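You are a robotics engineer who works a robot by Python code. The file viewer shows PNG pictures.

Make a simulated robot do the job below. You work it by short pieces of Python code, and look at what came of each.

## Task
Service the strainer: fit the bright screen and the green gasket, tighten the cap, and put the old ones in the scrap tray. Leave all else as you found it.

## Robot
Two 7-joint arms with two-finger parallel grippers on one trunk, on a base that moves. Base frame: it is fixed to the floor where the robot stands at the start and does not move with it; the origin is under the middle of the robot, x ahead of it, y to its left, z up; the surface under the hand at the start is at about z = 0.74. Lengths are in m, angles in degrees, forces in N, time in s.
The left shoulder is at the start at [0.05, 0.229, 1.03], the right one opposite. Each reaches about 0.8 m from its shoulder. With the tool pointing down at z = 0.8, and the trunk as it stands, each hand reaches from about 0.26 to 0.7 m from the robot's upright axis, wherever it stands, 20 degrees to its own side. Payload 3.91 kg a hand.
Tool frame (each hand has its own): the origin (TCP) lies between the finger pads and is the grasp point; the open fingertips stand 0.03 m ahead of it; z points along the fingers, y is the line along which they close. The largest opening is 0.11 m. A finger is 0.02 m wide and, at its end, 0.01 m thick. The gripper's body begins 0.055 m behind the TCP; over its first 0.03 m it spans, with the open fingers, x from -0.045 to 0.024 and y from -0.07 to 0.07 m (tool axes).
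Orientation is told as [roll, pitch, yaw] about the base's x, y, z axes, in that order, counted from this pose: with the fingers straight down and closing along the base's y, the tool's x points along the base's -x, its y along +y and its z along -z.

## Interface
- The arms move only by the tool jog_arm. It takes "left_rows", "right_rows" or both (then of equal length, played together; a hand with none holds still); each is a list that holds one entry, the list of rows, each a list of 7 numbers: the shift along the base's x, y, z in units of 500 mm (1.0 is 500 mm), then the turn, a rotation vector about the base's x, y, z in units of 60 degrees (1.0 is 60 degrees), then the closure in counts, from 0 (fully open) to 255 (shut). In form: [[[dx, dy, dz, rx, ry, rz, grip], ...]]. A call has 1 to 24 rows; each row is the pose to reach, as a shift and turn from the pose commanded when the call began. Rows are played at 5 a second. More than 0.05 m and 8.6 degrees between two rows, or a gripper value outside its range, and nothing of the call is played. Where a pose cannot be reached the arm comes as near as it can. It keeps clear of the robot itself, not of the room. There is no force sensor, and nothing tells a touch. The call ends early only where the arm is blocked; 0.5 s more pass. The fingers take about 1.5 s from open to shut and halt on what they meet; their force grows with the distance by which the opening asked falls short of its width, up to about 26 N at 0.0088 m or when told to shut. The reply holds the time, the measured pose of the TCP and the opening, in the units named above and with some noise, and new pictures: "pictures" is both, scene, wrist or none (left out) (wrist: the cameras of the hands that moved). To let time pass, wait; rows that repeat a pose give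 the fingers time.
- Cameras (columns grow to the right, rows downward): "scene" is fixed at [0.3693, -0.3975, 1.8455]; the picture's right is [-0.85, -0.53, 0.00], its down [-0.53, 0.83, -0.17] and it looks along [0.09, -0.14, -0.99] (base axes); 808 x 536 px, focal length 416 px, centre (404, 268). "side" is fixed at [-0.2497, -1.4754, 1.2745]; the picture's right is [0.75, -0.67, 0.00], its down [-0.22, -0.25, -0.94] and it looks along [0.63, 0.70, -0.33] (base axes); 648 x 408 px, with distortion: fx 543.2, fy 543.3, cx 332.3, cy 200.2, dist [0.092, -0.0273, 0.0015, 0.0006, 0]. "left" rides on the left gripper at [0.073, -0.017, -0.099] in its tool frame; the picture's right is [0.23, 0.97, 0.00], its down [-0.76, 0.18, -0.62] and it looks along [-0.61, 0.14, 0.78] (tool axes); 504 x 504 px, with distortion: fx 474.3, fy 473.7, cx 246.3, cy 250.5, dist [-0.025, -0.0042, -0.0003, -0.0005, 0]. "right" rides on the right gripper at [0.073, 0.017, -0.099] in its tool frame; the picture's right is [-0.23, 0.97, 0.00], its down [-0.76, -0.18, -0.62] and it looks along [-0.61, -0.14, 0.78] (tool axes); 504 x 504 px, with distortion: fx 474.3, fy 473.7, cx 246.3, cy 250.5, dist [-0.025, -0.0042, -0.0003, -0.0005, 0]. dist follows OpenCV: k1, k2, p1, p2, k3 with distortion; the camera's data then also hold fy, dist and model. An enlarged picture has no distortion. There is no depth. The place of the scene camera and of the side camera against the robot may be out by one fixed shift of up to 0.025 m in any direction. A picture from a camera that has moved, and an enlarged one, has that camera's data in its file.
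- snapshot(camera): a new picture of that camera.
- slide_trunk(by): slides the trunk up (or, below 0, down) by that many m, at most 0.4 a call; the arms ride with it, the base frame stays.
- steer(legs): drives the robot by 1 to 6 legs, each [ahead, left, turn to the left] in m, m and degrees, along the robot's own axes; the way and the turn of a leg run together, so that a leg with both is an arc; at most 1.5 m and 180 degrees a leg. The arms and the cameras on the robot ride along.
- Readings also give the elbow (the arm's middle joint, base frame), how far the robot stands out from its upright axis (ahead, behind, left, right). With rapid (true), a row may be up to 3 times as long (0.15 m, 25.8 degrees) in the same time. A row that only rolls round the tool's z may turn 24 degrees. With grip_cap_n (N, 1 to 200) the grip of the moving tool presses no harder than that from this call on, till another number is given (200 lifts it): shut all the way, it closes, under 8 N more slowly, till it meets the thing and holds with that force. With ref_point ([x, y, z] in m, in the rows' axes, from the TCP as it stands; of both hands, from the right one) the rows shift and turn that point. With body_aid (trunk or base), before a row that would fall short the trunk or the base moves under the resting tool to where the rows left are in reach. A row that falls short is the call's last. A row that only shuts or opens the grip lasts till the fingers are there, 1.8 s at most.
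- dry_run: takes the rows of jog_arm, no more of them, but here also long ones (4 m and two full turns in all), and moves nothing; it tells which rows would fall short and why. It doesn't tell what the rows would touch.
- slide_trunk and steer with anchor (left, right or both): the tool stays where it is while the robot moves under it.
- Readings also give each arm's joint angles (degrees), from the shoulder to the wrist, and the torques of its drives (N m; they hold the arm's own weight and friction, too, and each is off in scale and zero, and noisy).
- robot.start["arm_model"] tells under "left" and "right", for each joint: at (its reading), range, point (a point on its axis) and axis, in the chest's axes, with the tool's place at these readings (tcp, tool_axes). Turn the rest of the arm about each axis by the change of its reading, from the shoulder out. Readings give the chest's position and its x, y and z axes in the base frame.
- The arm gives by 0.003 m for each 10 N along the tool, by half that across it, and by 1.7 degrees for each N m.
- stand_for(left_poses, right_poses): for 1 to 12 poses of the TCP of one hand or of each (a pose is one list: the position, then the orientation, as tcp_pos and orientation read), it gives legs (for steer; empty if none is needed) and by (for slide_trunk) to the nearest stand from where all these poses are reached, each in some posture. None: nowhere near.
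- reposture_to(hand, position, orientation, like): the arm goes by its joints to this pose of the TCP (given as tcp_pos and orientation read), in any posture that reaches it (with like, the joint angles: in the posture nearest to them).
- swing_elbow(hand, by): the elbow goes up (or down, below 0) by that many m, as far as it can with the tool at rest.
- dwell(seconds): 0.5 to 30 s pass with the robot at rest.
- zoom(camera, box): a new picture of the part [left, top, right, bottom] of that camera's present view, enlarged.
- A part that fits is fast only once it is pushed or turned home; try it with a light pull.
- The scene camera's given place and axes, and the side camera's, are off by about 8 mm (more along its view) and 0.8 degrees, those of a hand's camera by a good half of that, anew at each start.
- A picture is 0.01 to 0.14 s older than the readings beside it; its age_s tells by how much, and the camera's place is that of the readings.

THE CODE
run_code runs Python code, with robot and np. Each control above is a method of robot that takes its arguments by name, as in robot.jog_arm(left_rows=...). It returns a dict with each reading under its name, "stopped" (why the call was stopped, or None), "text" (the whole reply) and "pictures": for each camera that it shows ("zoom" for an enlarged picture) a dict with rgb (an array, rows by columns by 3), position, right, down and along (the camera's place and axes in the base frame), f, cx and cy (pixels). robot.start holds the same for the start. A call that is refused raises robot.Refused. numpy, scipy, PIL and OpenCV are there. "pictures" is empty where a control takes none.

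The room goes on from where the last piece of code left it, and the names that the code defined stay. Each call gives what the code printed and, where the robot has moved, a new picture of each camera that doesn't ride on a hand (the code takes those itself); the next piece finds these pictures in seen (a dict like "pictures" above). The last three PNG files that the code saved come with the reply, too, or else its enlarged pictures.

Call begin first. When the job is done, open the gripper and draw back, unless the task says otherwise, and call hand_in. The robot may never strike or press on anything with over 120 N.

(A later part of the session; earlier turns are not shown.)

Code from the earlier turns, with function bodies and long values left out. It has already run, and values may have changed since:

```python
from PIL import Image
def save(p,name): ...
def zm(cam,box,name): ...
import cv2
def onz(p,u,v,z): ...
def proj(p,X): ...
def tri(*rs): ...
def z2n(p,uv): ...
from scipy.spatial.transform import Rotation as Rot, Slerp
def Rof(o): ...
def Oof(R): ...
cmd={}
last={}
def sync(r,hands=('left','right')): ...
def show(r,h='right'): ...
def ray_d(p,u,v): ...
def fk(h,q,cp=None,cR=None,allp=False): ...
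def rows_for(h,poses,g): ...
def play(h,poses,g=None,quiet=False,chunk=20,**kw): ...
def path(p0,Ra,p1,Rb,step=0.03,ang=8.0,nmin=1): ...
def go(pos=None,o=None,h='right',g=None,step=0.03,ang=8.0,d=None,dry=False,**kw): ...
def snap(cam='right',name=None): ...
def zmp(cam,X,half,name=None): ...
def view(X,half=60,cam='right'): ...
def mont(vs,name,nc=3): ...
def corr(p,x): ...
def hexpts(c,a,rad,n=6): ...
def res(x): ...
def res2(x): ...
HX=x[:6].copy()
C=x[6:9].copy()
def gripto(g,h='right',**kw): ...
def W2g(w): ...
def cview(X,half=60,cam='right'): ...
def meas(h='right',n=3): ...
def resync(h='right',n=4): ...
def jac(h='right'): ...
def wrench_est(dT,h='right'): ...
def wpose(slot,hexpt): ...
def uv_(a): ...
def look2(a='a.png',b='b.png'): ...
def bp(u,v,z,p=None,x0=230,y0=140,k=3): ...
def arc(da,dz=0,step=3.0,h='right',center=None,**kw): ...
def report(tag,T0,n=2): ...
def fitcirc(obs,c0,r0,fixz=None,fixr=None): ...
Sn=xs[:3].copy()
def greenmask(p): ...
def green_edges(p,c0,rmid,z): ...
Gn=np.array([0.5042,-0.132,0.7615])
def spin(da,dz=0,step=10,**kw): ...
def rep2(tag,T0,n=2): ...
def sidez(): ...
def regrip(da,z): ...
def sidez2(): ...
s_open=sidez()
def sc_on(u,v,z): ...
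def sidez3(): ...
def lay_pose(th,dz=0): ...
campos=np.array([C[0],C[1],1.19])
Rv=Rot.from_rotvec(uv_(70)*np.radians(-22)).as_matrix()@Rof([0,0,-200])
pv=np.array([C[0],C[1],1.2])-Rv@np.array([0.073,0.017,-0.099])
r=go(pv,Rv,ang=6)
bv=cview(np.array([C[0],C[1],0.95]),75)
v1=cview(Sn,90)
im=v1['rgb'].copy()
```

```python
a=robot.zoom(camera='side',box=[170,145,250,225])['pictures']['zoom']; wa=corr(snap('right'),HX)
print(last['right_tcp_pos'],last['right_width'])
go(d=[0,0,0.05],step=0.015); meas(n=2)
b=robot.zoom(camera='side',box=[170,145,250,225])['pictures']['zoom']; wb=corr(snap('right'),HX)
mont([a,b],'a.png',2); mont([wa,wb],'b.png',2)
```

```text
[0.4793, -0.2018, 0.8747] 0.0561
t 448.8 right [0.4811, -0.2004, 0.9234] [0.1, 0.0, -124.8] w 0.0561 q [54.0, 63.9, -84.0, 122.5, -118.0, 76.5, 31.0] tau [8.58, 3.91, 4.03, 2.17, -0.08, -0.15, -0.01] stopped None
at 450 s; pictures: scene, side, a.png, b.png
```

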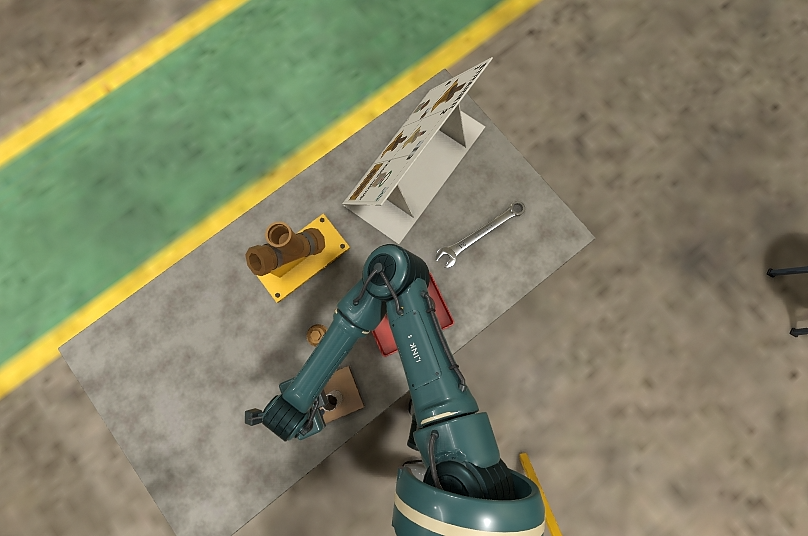

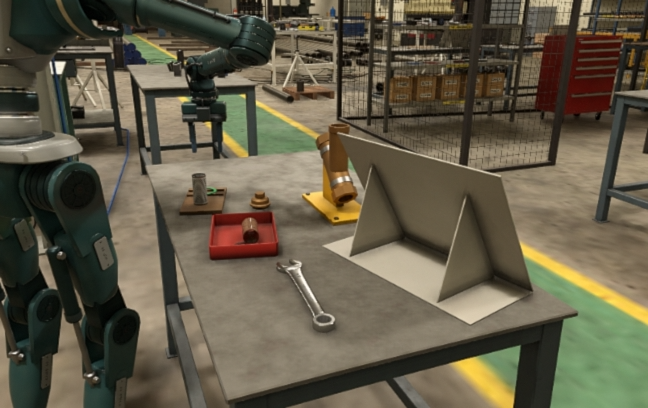

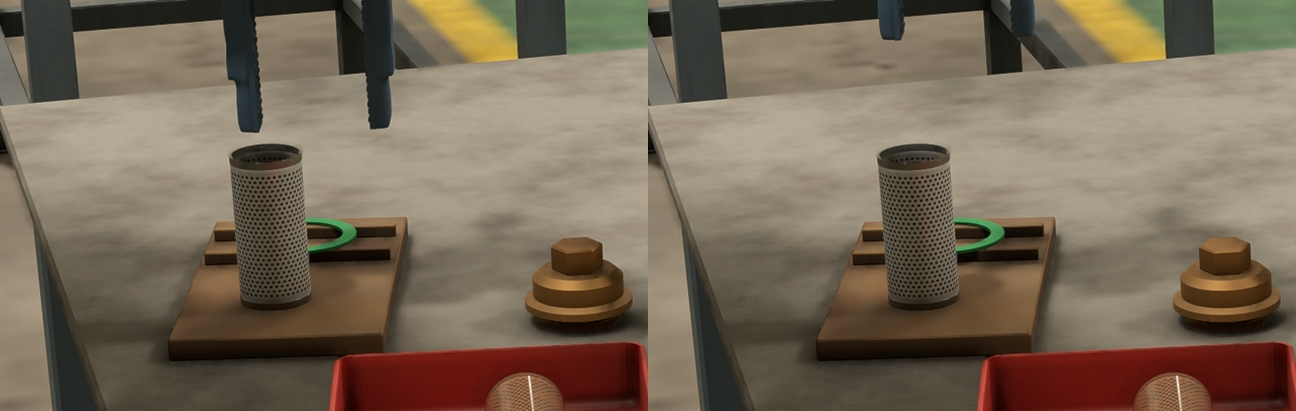

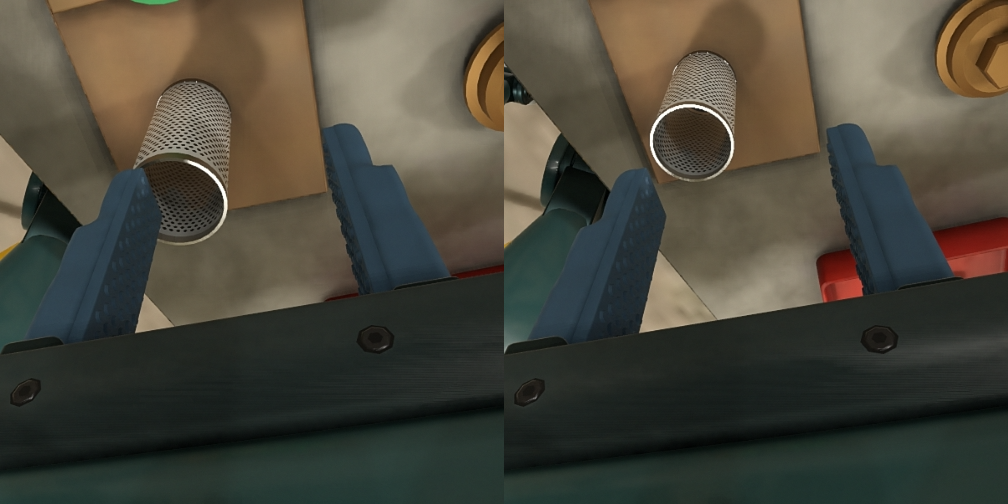

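```python
xs,e=fitcirc([(wb,[(146,143),(231,142),(187,103),(188,181)]),(wa,[(228,203),(178,155),(185,245)])],Sn,0.019,fixz=0.8328); print(xs,e, xs[:2]-Sn[:2])
Sn_old=Sn.copy(); Sn=xs[:3].copy()
go([Sn[0],Sn[1],0.92],step=0.015,quiet=True)
go([Sn[0],Sn[1],0.875],-125,step=0.012); meas(n=1)
v1=cview(Sn,90)
def overlay(v,c,r,name=None,col=(0,255,255)):
    im=v['rgb'].copy()
    for X in hexpts(np.array(c),0,r,24):
        u,w=proj(v,X); cv2.circle(im,(int(round(u)),int(round(w))),2,col,-1)
    if name: Image.fromarray(im).save(name)
    return im
overlay(v1,Sn,0.0188,'a.png');
```

```text
[ 0.4508 -0.1951  0.8328  0.0194] 0.4301134137701493 [-0.0297  0.0047]
t 451.9 right [0.4504, -0.1958, 0.8736] [0.1, 0.0, -124.8] w 0.0561 q [47.3, 60.1, -87.4, 120.6, -127.0, 72.3, 35.8] tau [8.07, 4.31, 3.35, 3.08, -0.12, -0.2, 0.02] stopped None
at 452 s; pictures: scene, side, a.png
```

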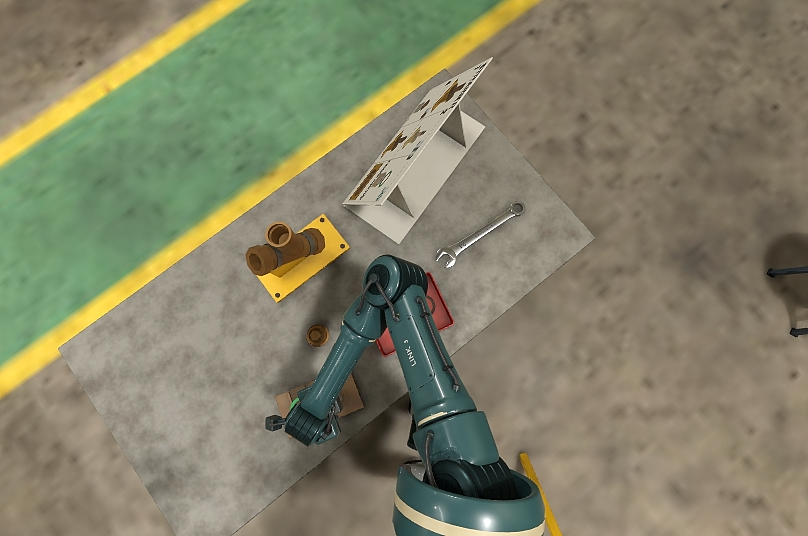

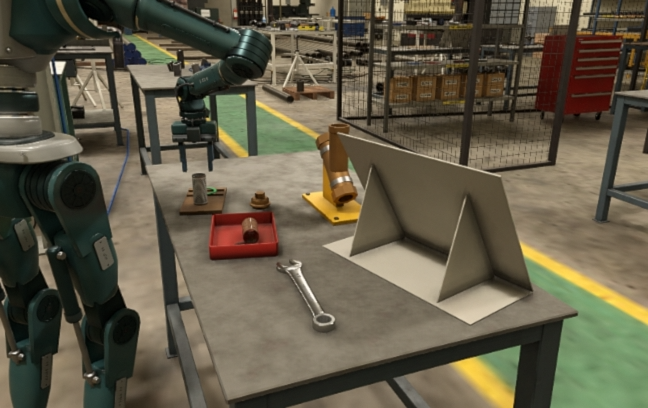

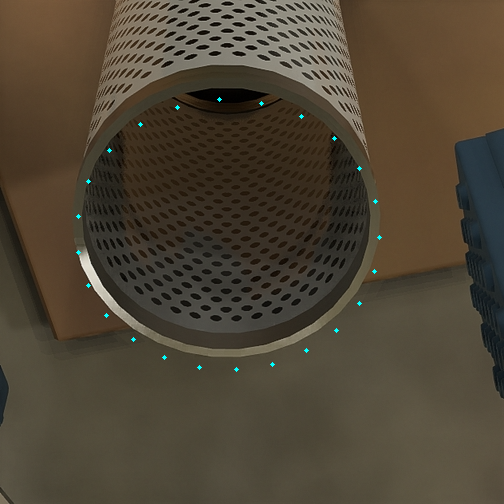

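```python
xs,e=fitcirc([(v1,[(75,222),(378,218),(226,82),(230,357)])],Sn,0.0188,fixz=0.832); print(xs,e)
Sn=xs[:3].copy()
p,R,_=meas(n=2); dc=cmd['right'][0]-p; print(dc)
go([Sn[0]+dc[0],Sn[1]+dc[1],0.851+dc[2]],step=0.008); p,R,T0=meas(n=2); print(p)
wa=snap('right'); a=robot.zoom(camera='side',box=[160,145,240,225])['pictures']['zoom']
save(wa,'a.png'); save(a,'b.png')
```

```text
[ 0.4519 -0.1939  0.832   0.0188] 0.08676426381534834
[0.0004 0.0008 0.001 ]
t 454.5 right [0.4526, -0.1948, 0.8516] [0.1, 0.0, -124.8] w 0.0561 q [45.5, 58.1, -88.1, 116.8, -129.0, 69.9, 35.4] tau [7.91, 4.06, 3.53, 2.96, -0.13, -0.12, 0.02] stopped None
[ 0.4526 -0.1948  0.8517]
at 455 s; pictures: scene, side, a.png, b.png
```

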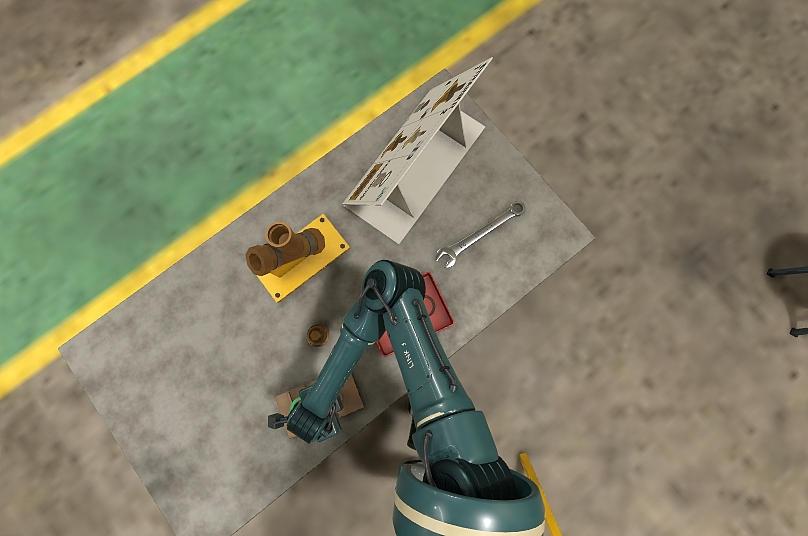

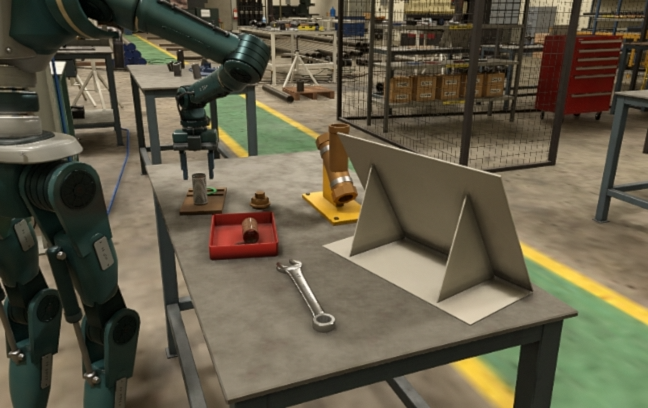

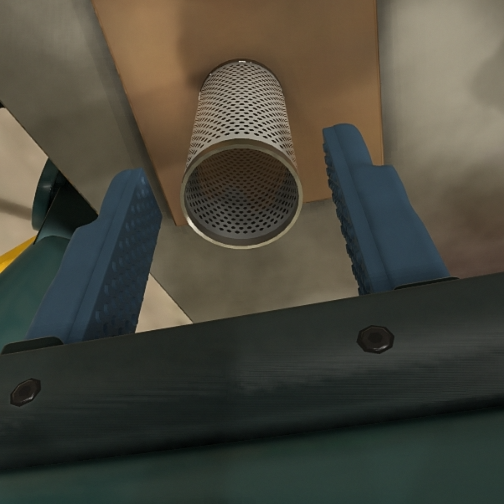

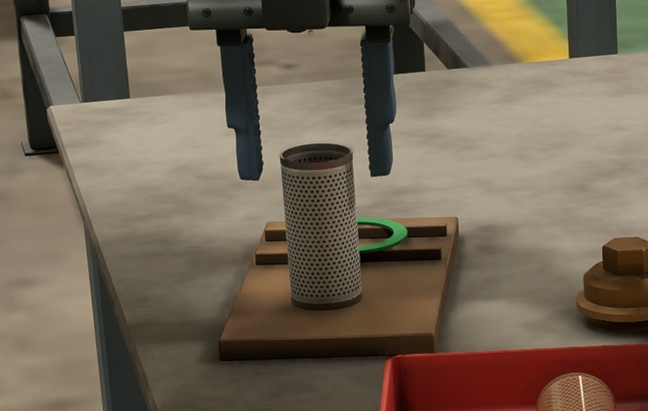

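```python
go(d=0.001*uv_(-125)+0.001*uv_(-35),quiet=True)
gripto(255,grip_cap_n=8); meas(n=1)
wa=snap('right')
go(d=[0,0,0.04],step=0.008,quiet=True); wb=snap('right'); a=robot.zoom(camera='side',box=[160,125,240,205])['pictures']['zoom']
mont([wa,wb],'a.png',2); save(a,'b.png'); print(last['right_width'])
```

```text
t 457.7 right [0.4529, -0.1954, 0.853] [0.2, 0.0, -125.0] w 0.0363 q [46.8, 58.5, -89.7, 117.0, -128.6, 69.3, 36.0] tau [8.32, 4.11, 3.45, 3.07, -0.07, -0.14, -0.07] stopped None
0.0359
at 460 s; pictures: scene, side, a.png, b.png
```

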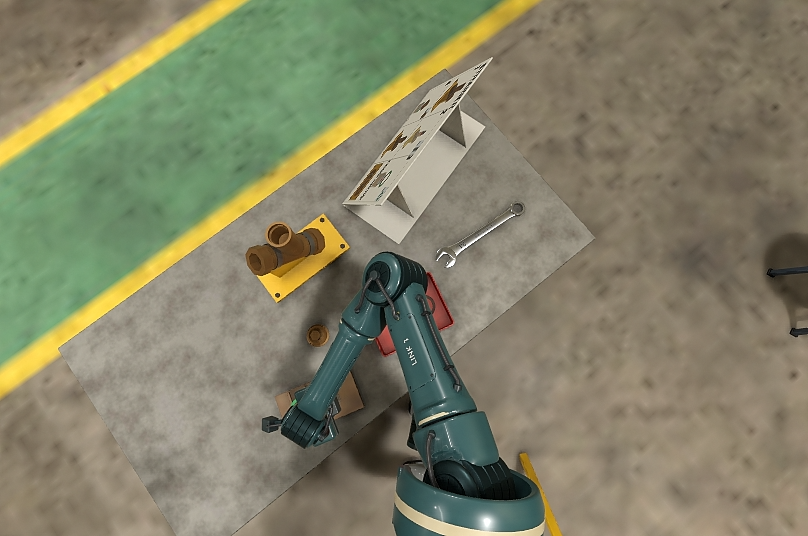

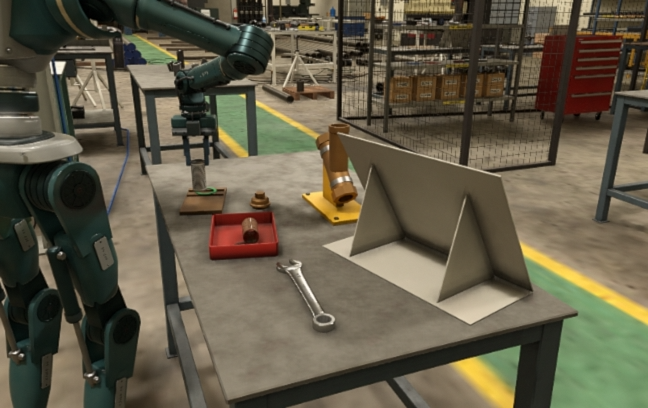

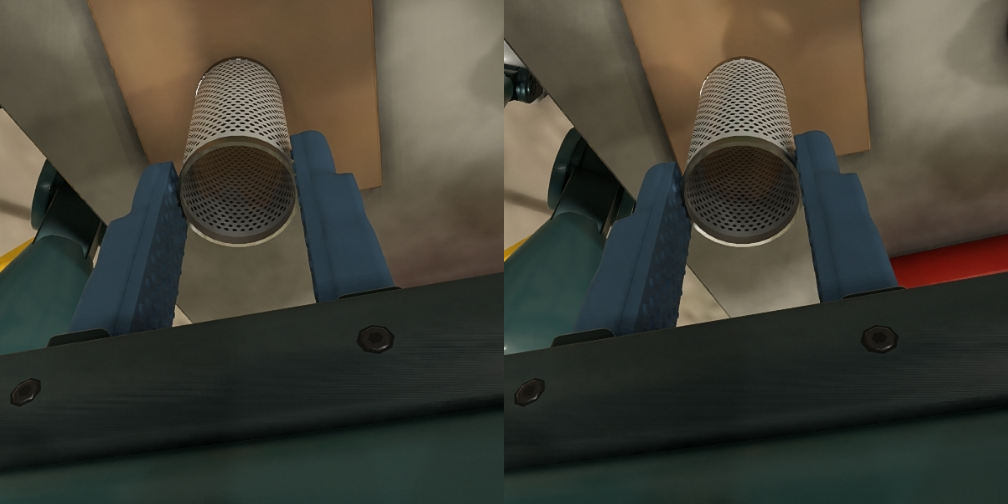

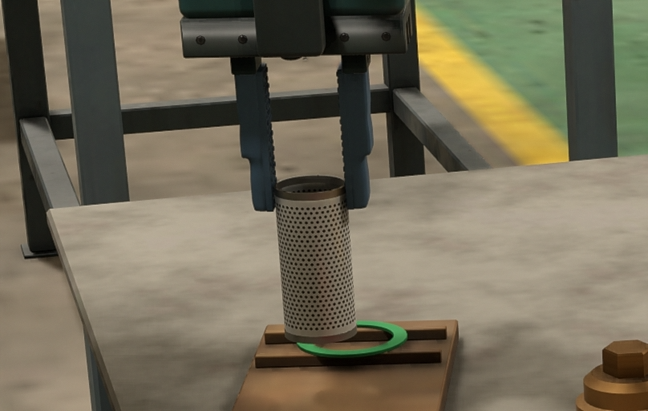

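```python
go([0.50,-0.24,1.06],step=0.025,quiet=True)
go([0.60,-0.34,1.11],step=0.025,quiet=True)
go([C[0],C[1],1.105],step=0.02,quiet=True); print(resync())
go([C[0],C[1],1.088],-134,step=0.008,quiet=True); p,R,T0=meas(n=2); print(p)
def sidez4(): return robot.zoom(camera='side',box=[290,78,390,142])['pictures']['zoom']
a=sidez4(); wa=cview(np.array([C[0],C[1],0.985]),70)
go(None,-44,ang=10,quiet=True); p,R,_=meas(n=2); print(p); b=sidez4(); wb=cview(np.array([C[0],C[1],0.985]),70)
sc=robot.zoom(camera='scene',box=[232,205,322,265])['pictures']['zoom']
mont([a,b],'a.png',2); mont([wa,wb],'b.png',2); save(sc,'c.png')
```

```text
(array([ 0.7247, -0.4564,  1.1038]), array([   0.275,    0.   , -125.05 ]))
[ 0.7272 -0.4572  1.0884]
[ 0.7272 -0.4567  1.0884]
at 473 s; pictures: scene, side, a.png, b.png, c.png
```

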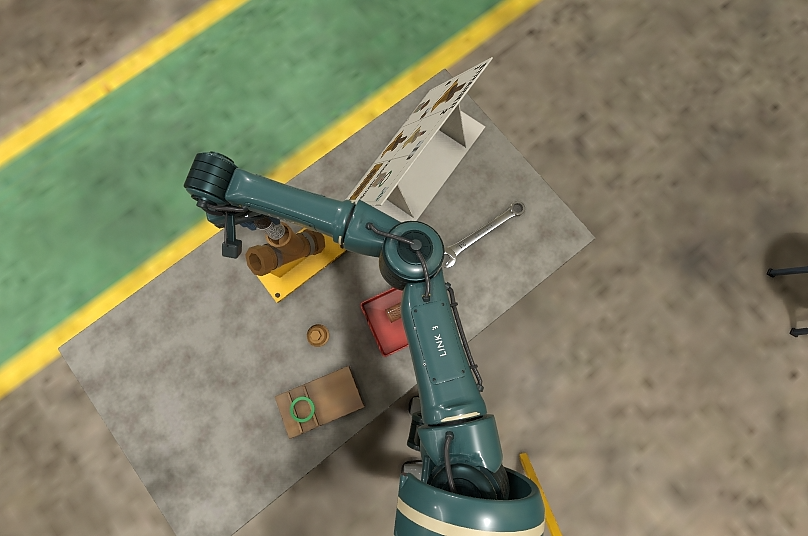

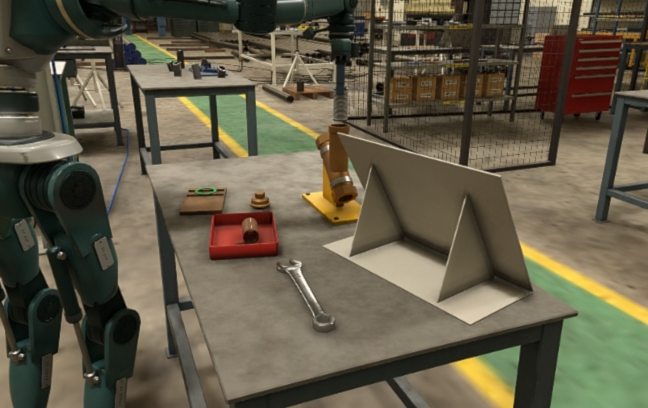

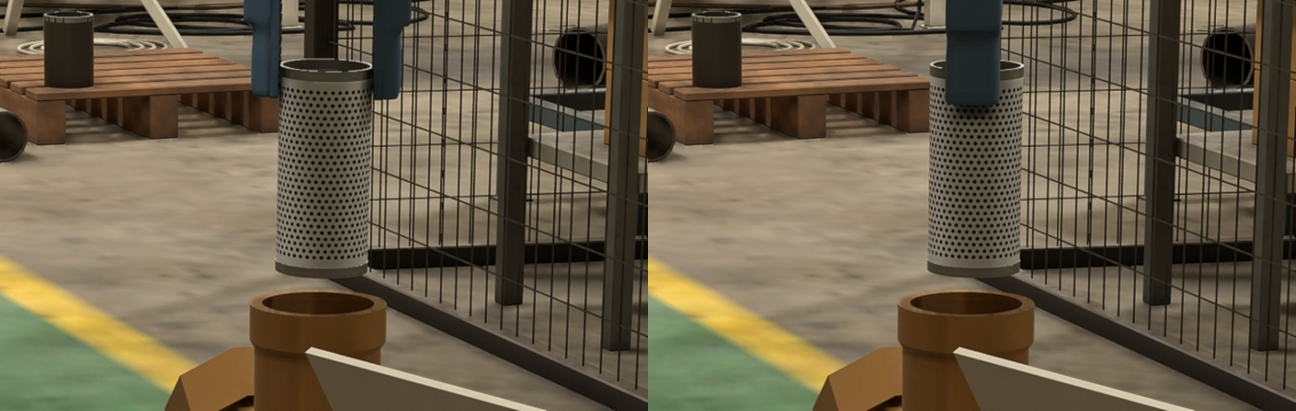

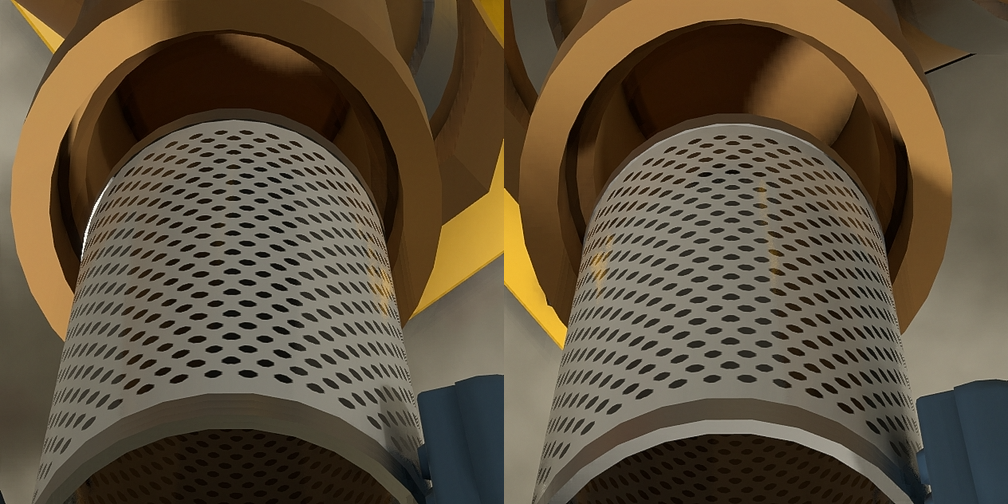

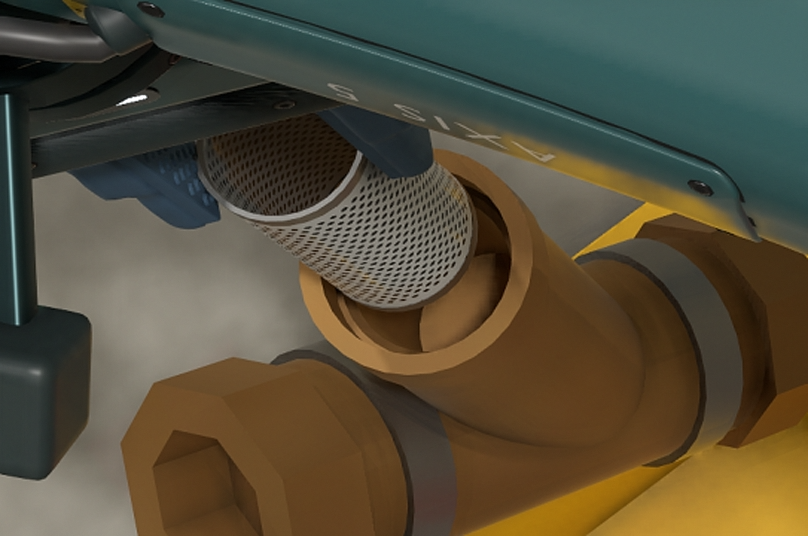

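```python
go([0.7238,-0.4559,1.082],step=0.004,quiet=True); p,R,T0=meas(n=2); print(p); ims=[sidez4()]; ws=[snap('right')]
for z in (1.072,1.064,1.055):
    go([0.7238,-0.4559,z],step=0.003,quiet=True); p,F,T=rep2(z,T0); ims.append(sidez4()); ws.append(snap('right'))
    if F[2]<-3.5: break
mont(ims,'a.png',2); mont(ws,'b.png',2)
```

```text
[ 0.7253 -0.4573  1.0825]
1.072 yawc -44.0 yaw -44.2 p [ 0.7246 -0.4571  1.0722] err [ 0.8 -1.2  0.2] F [-5.5 -0.6 -0.8] t7 -0.01 w 0.0359 q7 -120.6
1.064 yawc -44.0 yaw -44.2 p [ 0.7254 -0.4576  1.0644] err [ 1.6 -1.6  0.4] F [-4.7 -1.6 -1. ] t7 0.00 w 0.0359 q7 -120.7
1.055 yawc -44.0 yaw -44.2 p [ 0.725  -0.4582  1.0556] err [ 1.2 -2.3  0.6] F [-2.8 -1.8 -0.4] t7 -0.03 w 0.0359 q7 -120.7
at 481 s; pictures: scene, side, a.png, b.png
```

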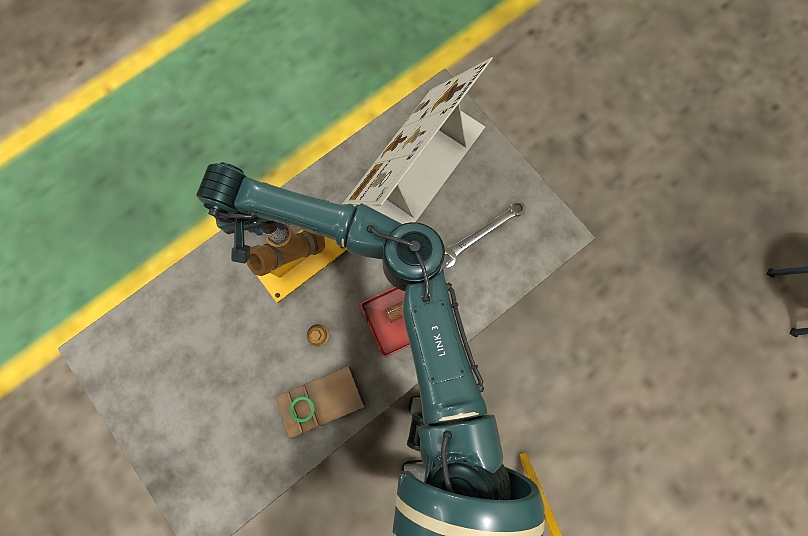

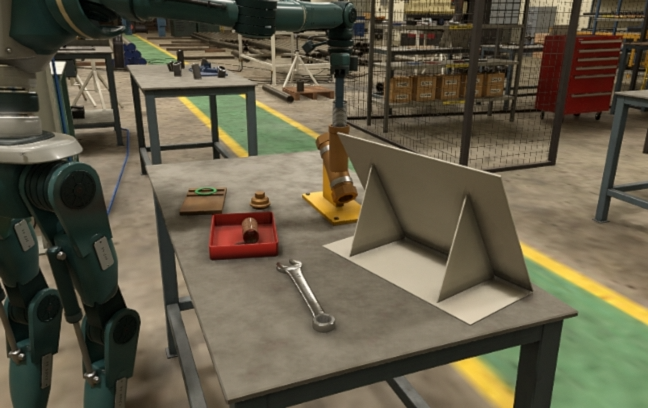

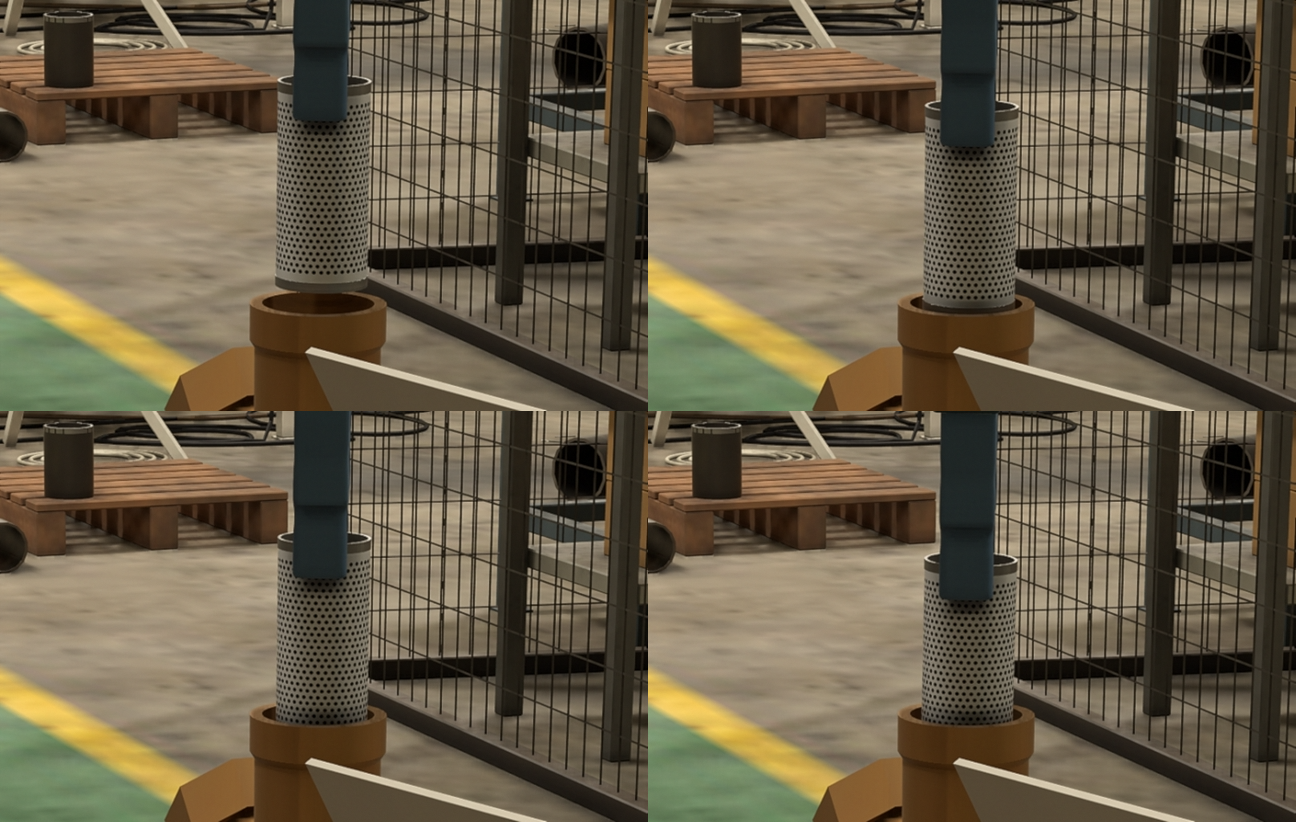

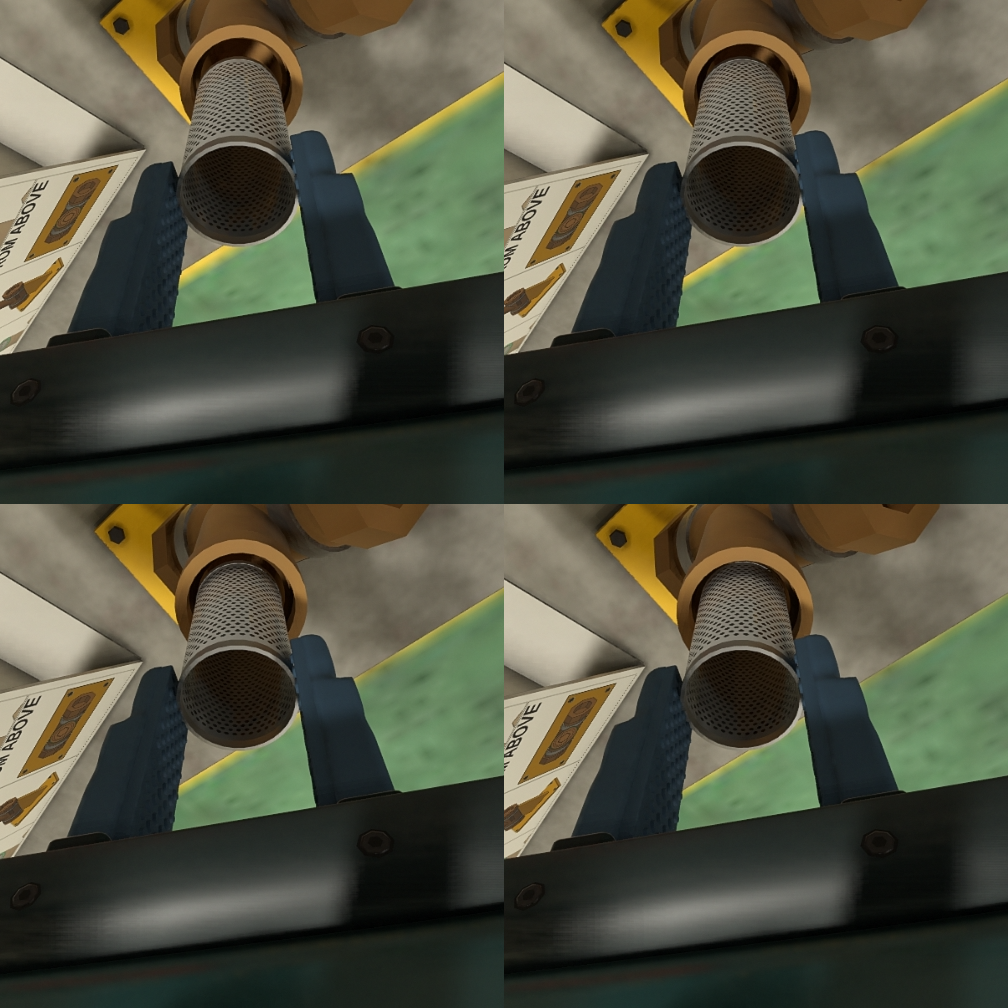

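```python
go(d=-0.0011*uv_(-44)+0.001*uv_(46),quiet=True); xy=cmd['right'][0][:2].copy()
for z in (1.04,1.028,1.018,1.014,1.012,1.010,1.0085,1.007):
    go([xy[0],xy[1],z],step=0.004,quiet=True); p,F,T=rep2(z,T0)
    if F[2]<-4: break
a=sidez(); wa=snap('right'); mont([a,s_open],'a.png',2); save(wa,'b.png')
```

```text
1.04 yawc -44.0 yaw -44.1 p [ 0.7248 -0.455   1.04  ] err [ 1.1 -0.6  0. ] F [-5.1 -1.7 -0.5] t7 0.01 w 0.0358 q7 -120.5
1.028 yawc -44.0 yaw -44.2 p [ 0.7266 -0.4565  1.0281] err [ 2.9 -2.1  0.1] F [-7.  -1.9  0.5] t7 -0.01 w 0.0358 q7 -120.7
1.018 yawc -44.0 yaw -44.2 p [ 0.7266 -0.4562  1.0174] err [ 2.9 -1.8 -0.6] F [-5.9 -2.6  0.1] t7 -0.01 w 0.0358 q7 -120.9
1.014 yawc -44.0 yaw -44.2 p [ 0.7256 -0.4554  1.0149] err [ 1.9 -1.   0.9] F [-8.  -1.9  0.5] t7 0.01 w 0.0358 q7 -121.0
1.012 yawc -44.0 yaw -44.2 p [ 0.7274 -0.456   1.0128] err [ 3.7 -1.6  0.8] F [-7.4 -2.2  0.2] t7 -0.04 w 0.0358 q7 -121.0
1.01 yawc -44.0 yaw -44.2 p [ 0.7266 -0.4563  1.0097] err [ 2.9 -1.9 -0.3] F [-7.6 -2.4  0.2] t7 -0.01 w 0.0358 q7 -121.1
1.0085 yawc -44.0 yaw -44.2 p [ 0.726  -0.456   1.0103] err [ 2.3 -1.5  1.8] F [-8.1 -2.4  0.1] t7 0.00 w 0.0358 q7 -121.1
1.007 yawc -44.0 yaw -44.2 p [ 0.7265 -0.4562  1.0077] err [ 2.8 -1.8  0.7] F [-6.6 -2.2 -0.4] t7 -0.03 w 0.0358 q7 -121.2
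at 495 s; pictures: scene, side, a.png, b.png
```

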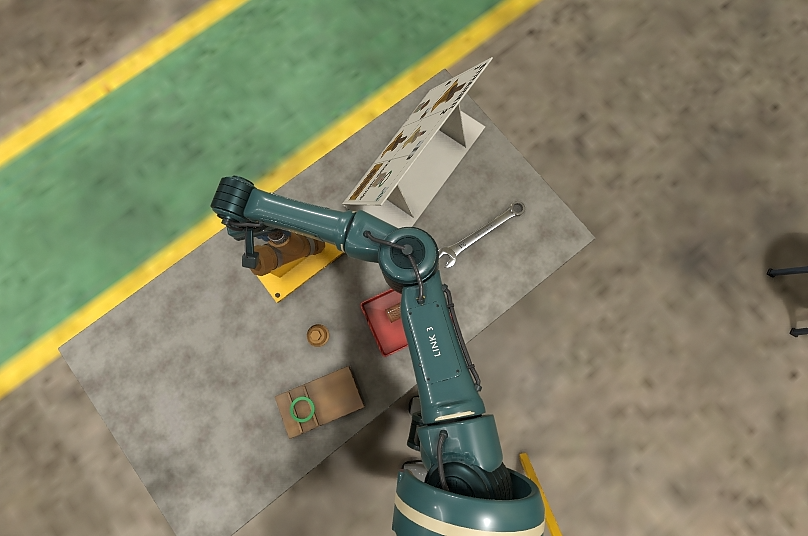

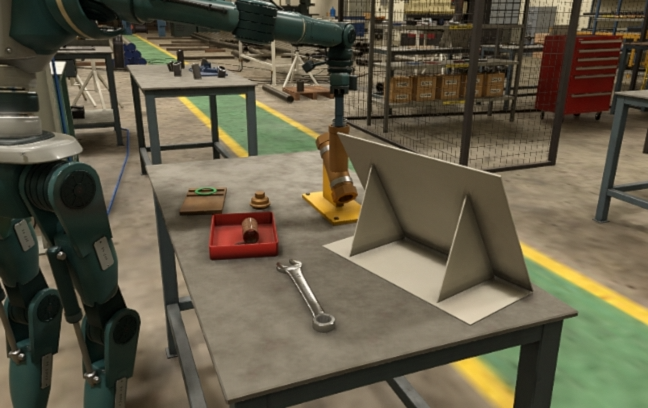

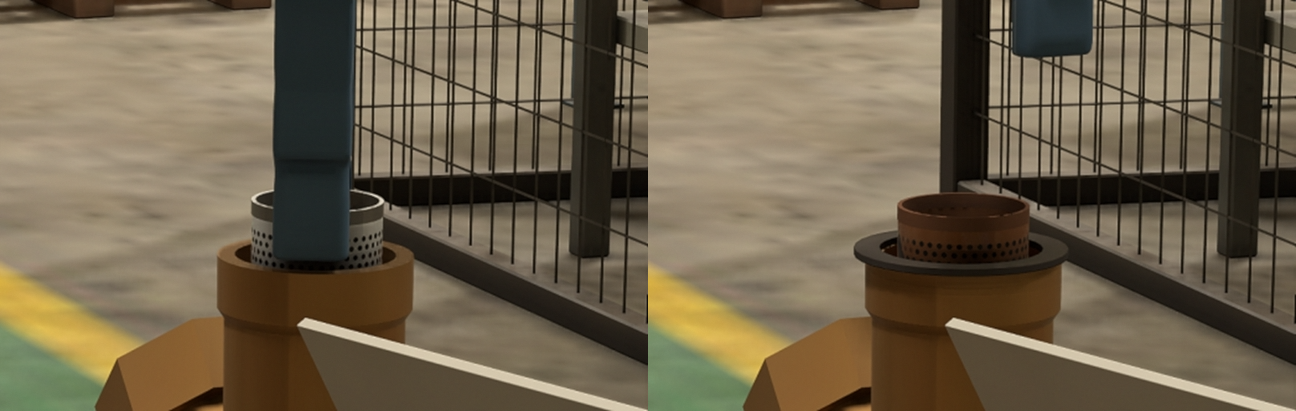

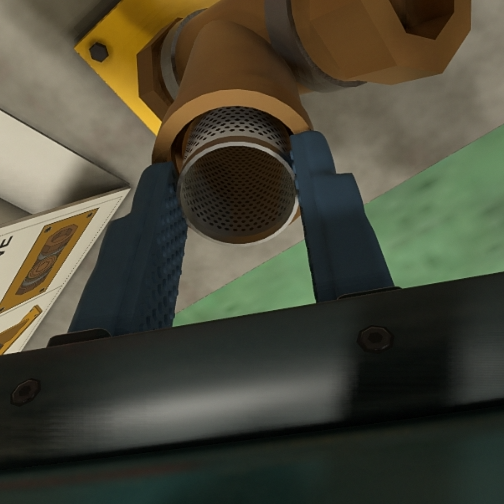

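```python
for z in (1.0058,1.0046):
    go([xy[0]-0.0005,xy[1]+0.0003,z],quiet=True); p,F,T=rep2(z,T0)
    if F[2]<-2.5: break
a=sidez()
gripto(W2g(0.056),quiet=True)
go(d=[0,0,0.06],step=0.012,quiet=True); meas(n=1)
b=sidez(); nv=cview(np.array([C[0],C[1],0.98]),90)
mont([a,b,s_open],'a.png',3); save(nv,'b.png')
```

```text
1.0058 yawc -44.0 yaw -44.1 p [ 0.725  -0.4555  1.0063] err [ 1.8 -1.3  0.5] F [-5.9 -1.9 -0.5] t7 0.01 w 0.0362 q7 -121.0
1.0046 yawc -44.0 yaw -44.1 p [ 0.7249 -0.4554  1.0063] err [ 1.7 -1.3  1.7] F [-9.9 -2.3 -2.2] t7 -0.01 w 0.0362 q7 -121.0
at 501 s; pictures: scene, side, a.png, b.png
```

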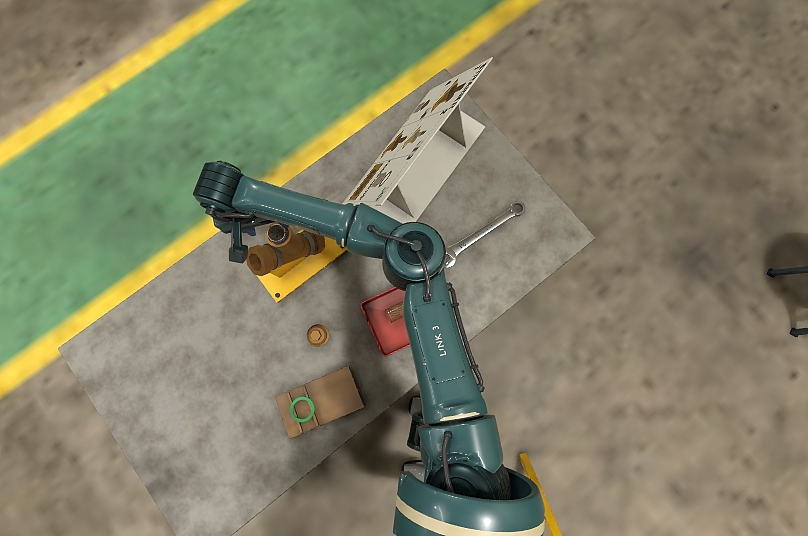

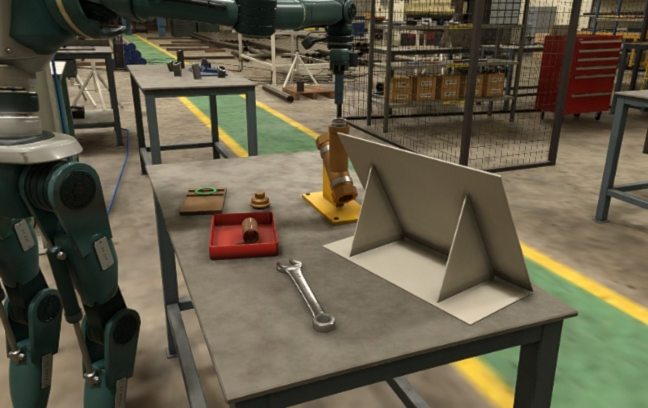

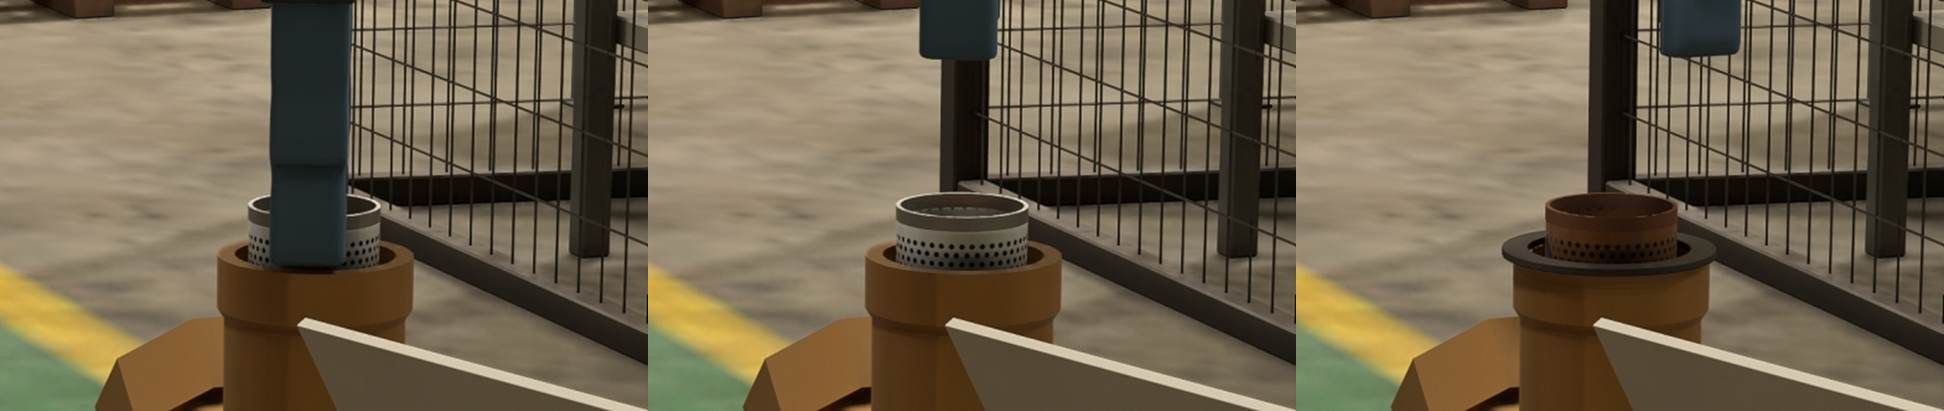

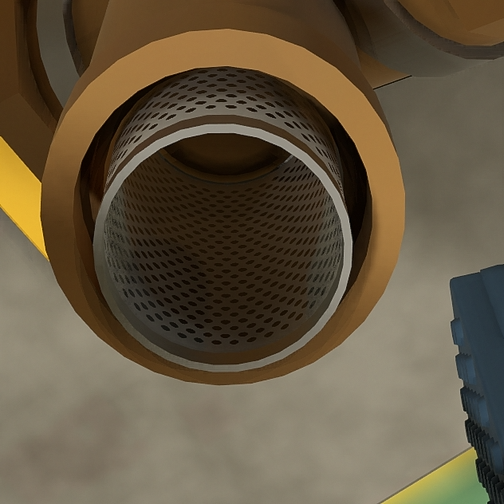

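```python
go([0.62,-0.34,1.07],-85,quiet=True)
go([0.51,-0.16,0.98],-125,quiet=True)
gripto(W2g(0.08),quiet=True)
r=go([Gn[0],Gn[1],0.85],step=0.025); print(r['right_elbow']); print(resync())
gv=cview(Gn,100)
e0,e1=green_edges(gv,Gn,0.0265,0.7615)
print(fitcirc([(gv,e0)],Gn,0.03,fixz=0.7615),fitcirc([(gv,e1)],Gn,0.023,fixz=0.7615))
im=overlay(gv,Gn,0.0303,col=(255,0,0)); mont([im,snap('right')],'a.png',2)
```

```text
t 507.2 right [0.5056, -0.1325, 0.8504] [-0.2, -0.2, -125.0] w 0.08 q [45.5, 46.0, -78.9, 102.4, -124.5, 75.9, 27.7] tau [10.2, 3.34, 4.09, 2.76, -0.13, -0.17, 0.05] stopped None
[0.4559, -0.417, 1.1236]
(array([ 0.5057, -0.1328,  0.8507]), array([  -0.2,   -0.2, -125. ]))
(array([ 0.5064, -0.1306,  0.7615,  0.0305]), np.float64(0.1531396203182671)) (array([ 0.5066, -0.1305,  0.7615,  0.0231]), np.float64(0.07084299814562743))
at 509 s; pictures: scene, side, a.png
```

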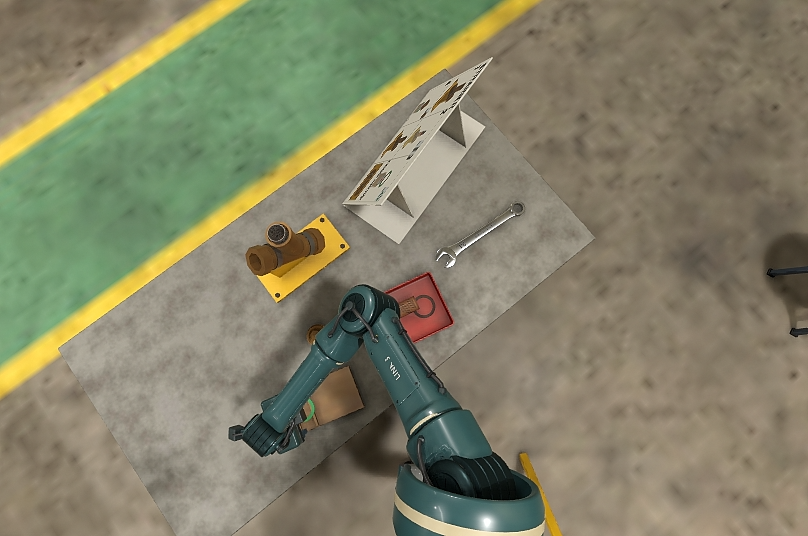

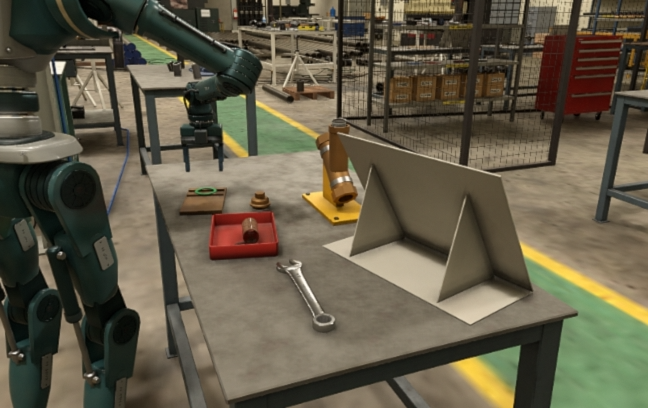

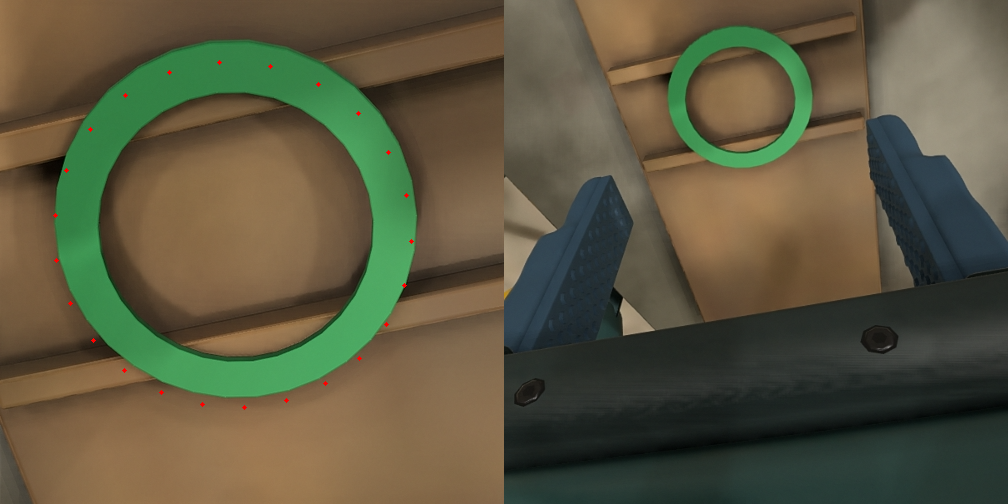

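```python
go([0.5058,-0.1312,0.80],step=0.015); meas(n=1)
gv2=corr(snap('right'),HX)
e2,e3=green_edges(gv2,Gn,0.0265,0.7615)
f=fitcirc([(gv2,e3)],Gn,0.023,fixr=0.023); print(f); print(fitcirc([(gv2,e2)],Gn,0.03,fixr=0.0302))
print(fitcirc([(gv2,e2)],Gn,0.03,fixz=0.761))
save(gv2,'a.png'); save(robot.zoom(camera='side',box=[170,150,250,220])['pictures']['zoom'],'b.png')
```

```text
t 510.4 right [0.5045, -0.1317, 0.8008] [-0.2, -0.2, -125.0] w 0.08 q [42.1, 42.3, -80.5, 94.1, -127.5, 70.0, 25.5] tau [10.2, 3.56, 3.8, 3.18, -0.13, -0.16, 0.03] stopped None
(array([ 0.5061, -0.1289,  0.7619,  0.023 ]), np.float64(0.13610800130136091))
(array([ 0.5059, -0.129 ,  0.7619,  0.0302]), np.float64(0.9873003559962791))
(array([ 0.5055, -0.1294,  0.761 ,  0.0304]), np.float64(0.9914650752294006))
at 511 s; pictures: scene, side, a.png, b.png
```

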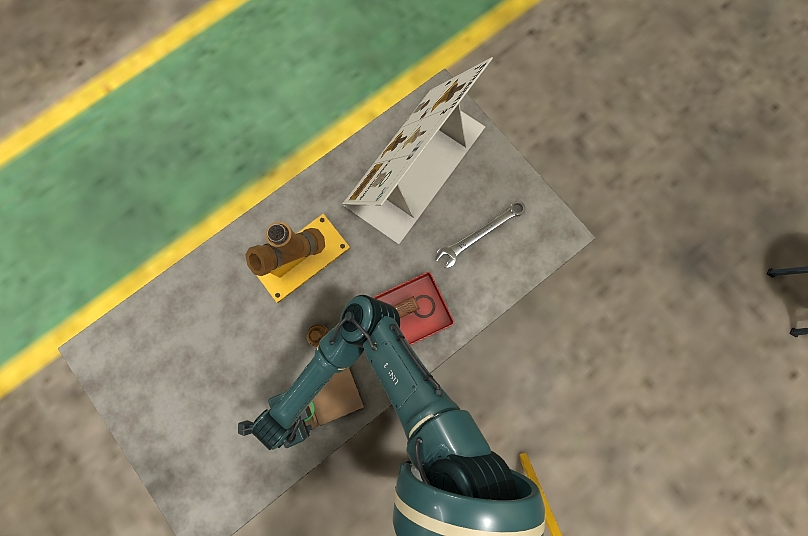

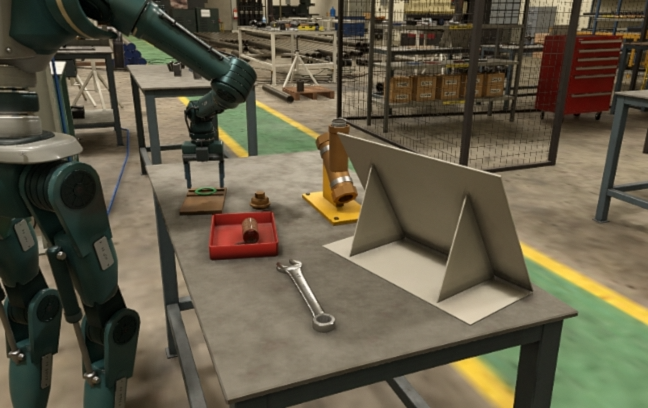

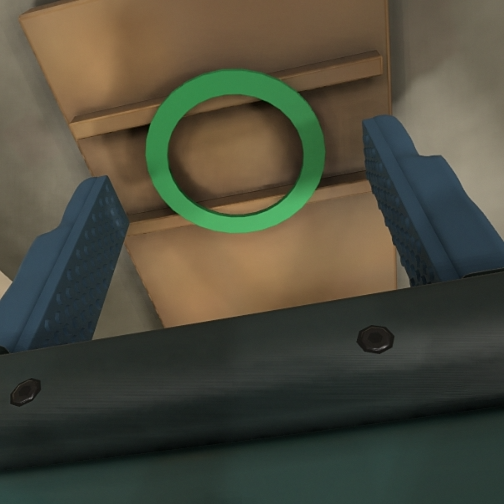

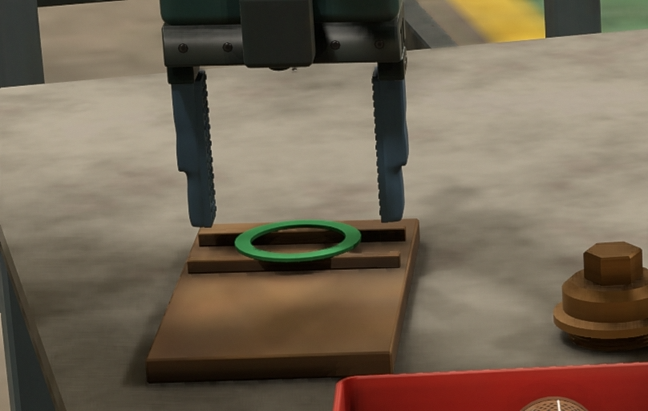

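```python
p,R,T0=meas(n=2)
go(d=[0.0012,0.002,-0.0148],step=0.005,quiet=True); rep2('down',T0)
wa=snap('right')
gripto(255,grip_cap_n=8); meas(n=1); wb=snap('right'); print(last['right_width'])
go(d=[0,0,0.03],step=0.006,quiet=True); wc=snap('right')
mont([wa,wb,wc],'a.png',3); save(robot.zoom(camera='side',box=[170,140,250,210])['pictures']['zoom'],'b.png')
```

```text
down yawc -125.0 yaw -125.0 p [ 0.5067 -0.1298  0.7861] err [-0.3 -0.5  0.9] F [-0.1 -0.4  0.5] t7 -0.03 w 0.08 q7 24.6
t 515.8 right [0.5067, -0.1298, 0.7861] [-0.2, -0.2, -125.0] w 0.0584 q [41.3, 40.7, -80.8, 90.8, -128.1, 68.3, 24.6] tau [10.67, 2.88, 3.73, 2.72, -0.08, -0.18, 0.0] stopped None
0.0584
at 518 s; pictures: scene, side, a.png, b.png
```

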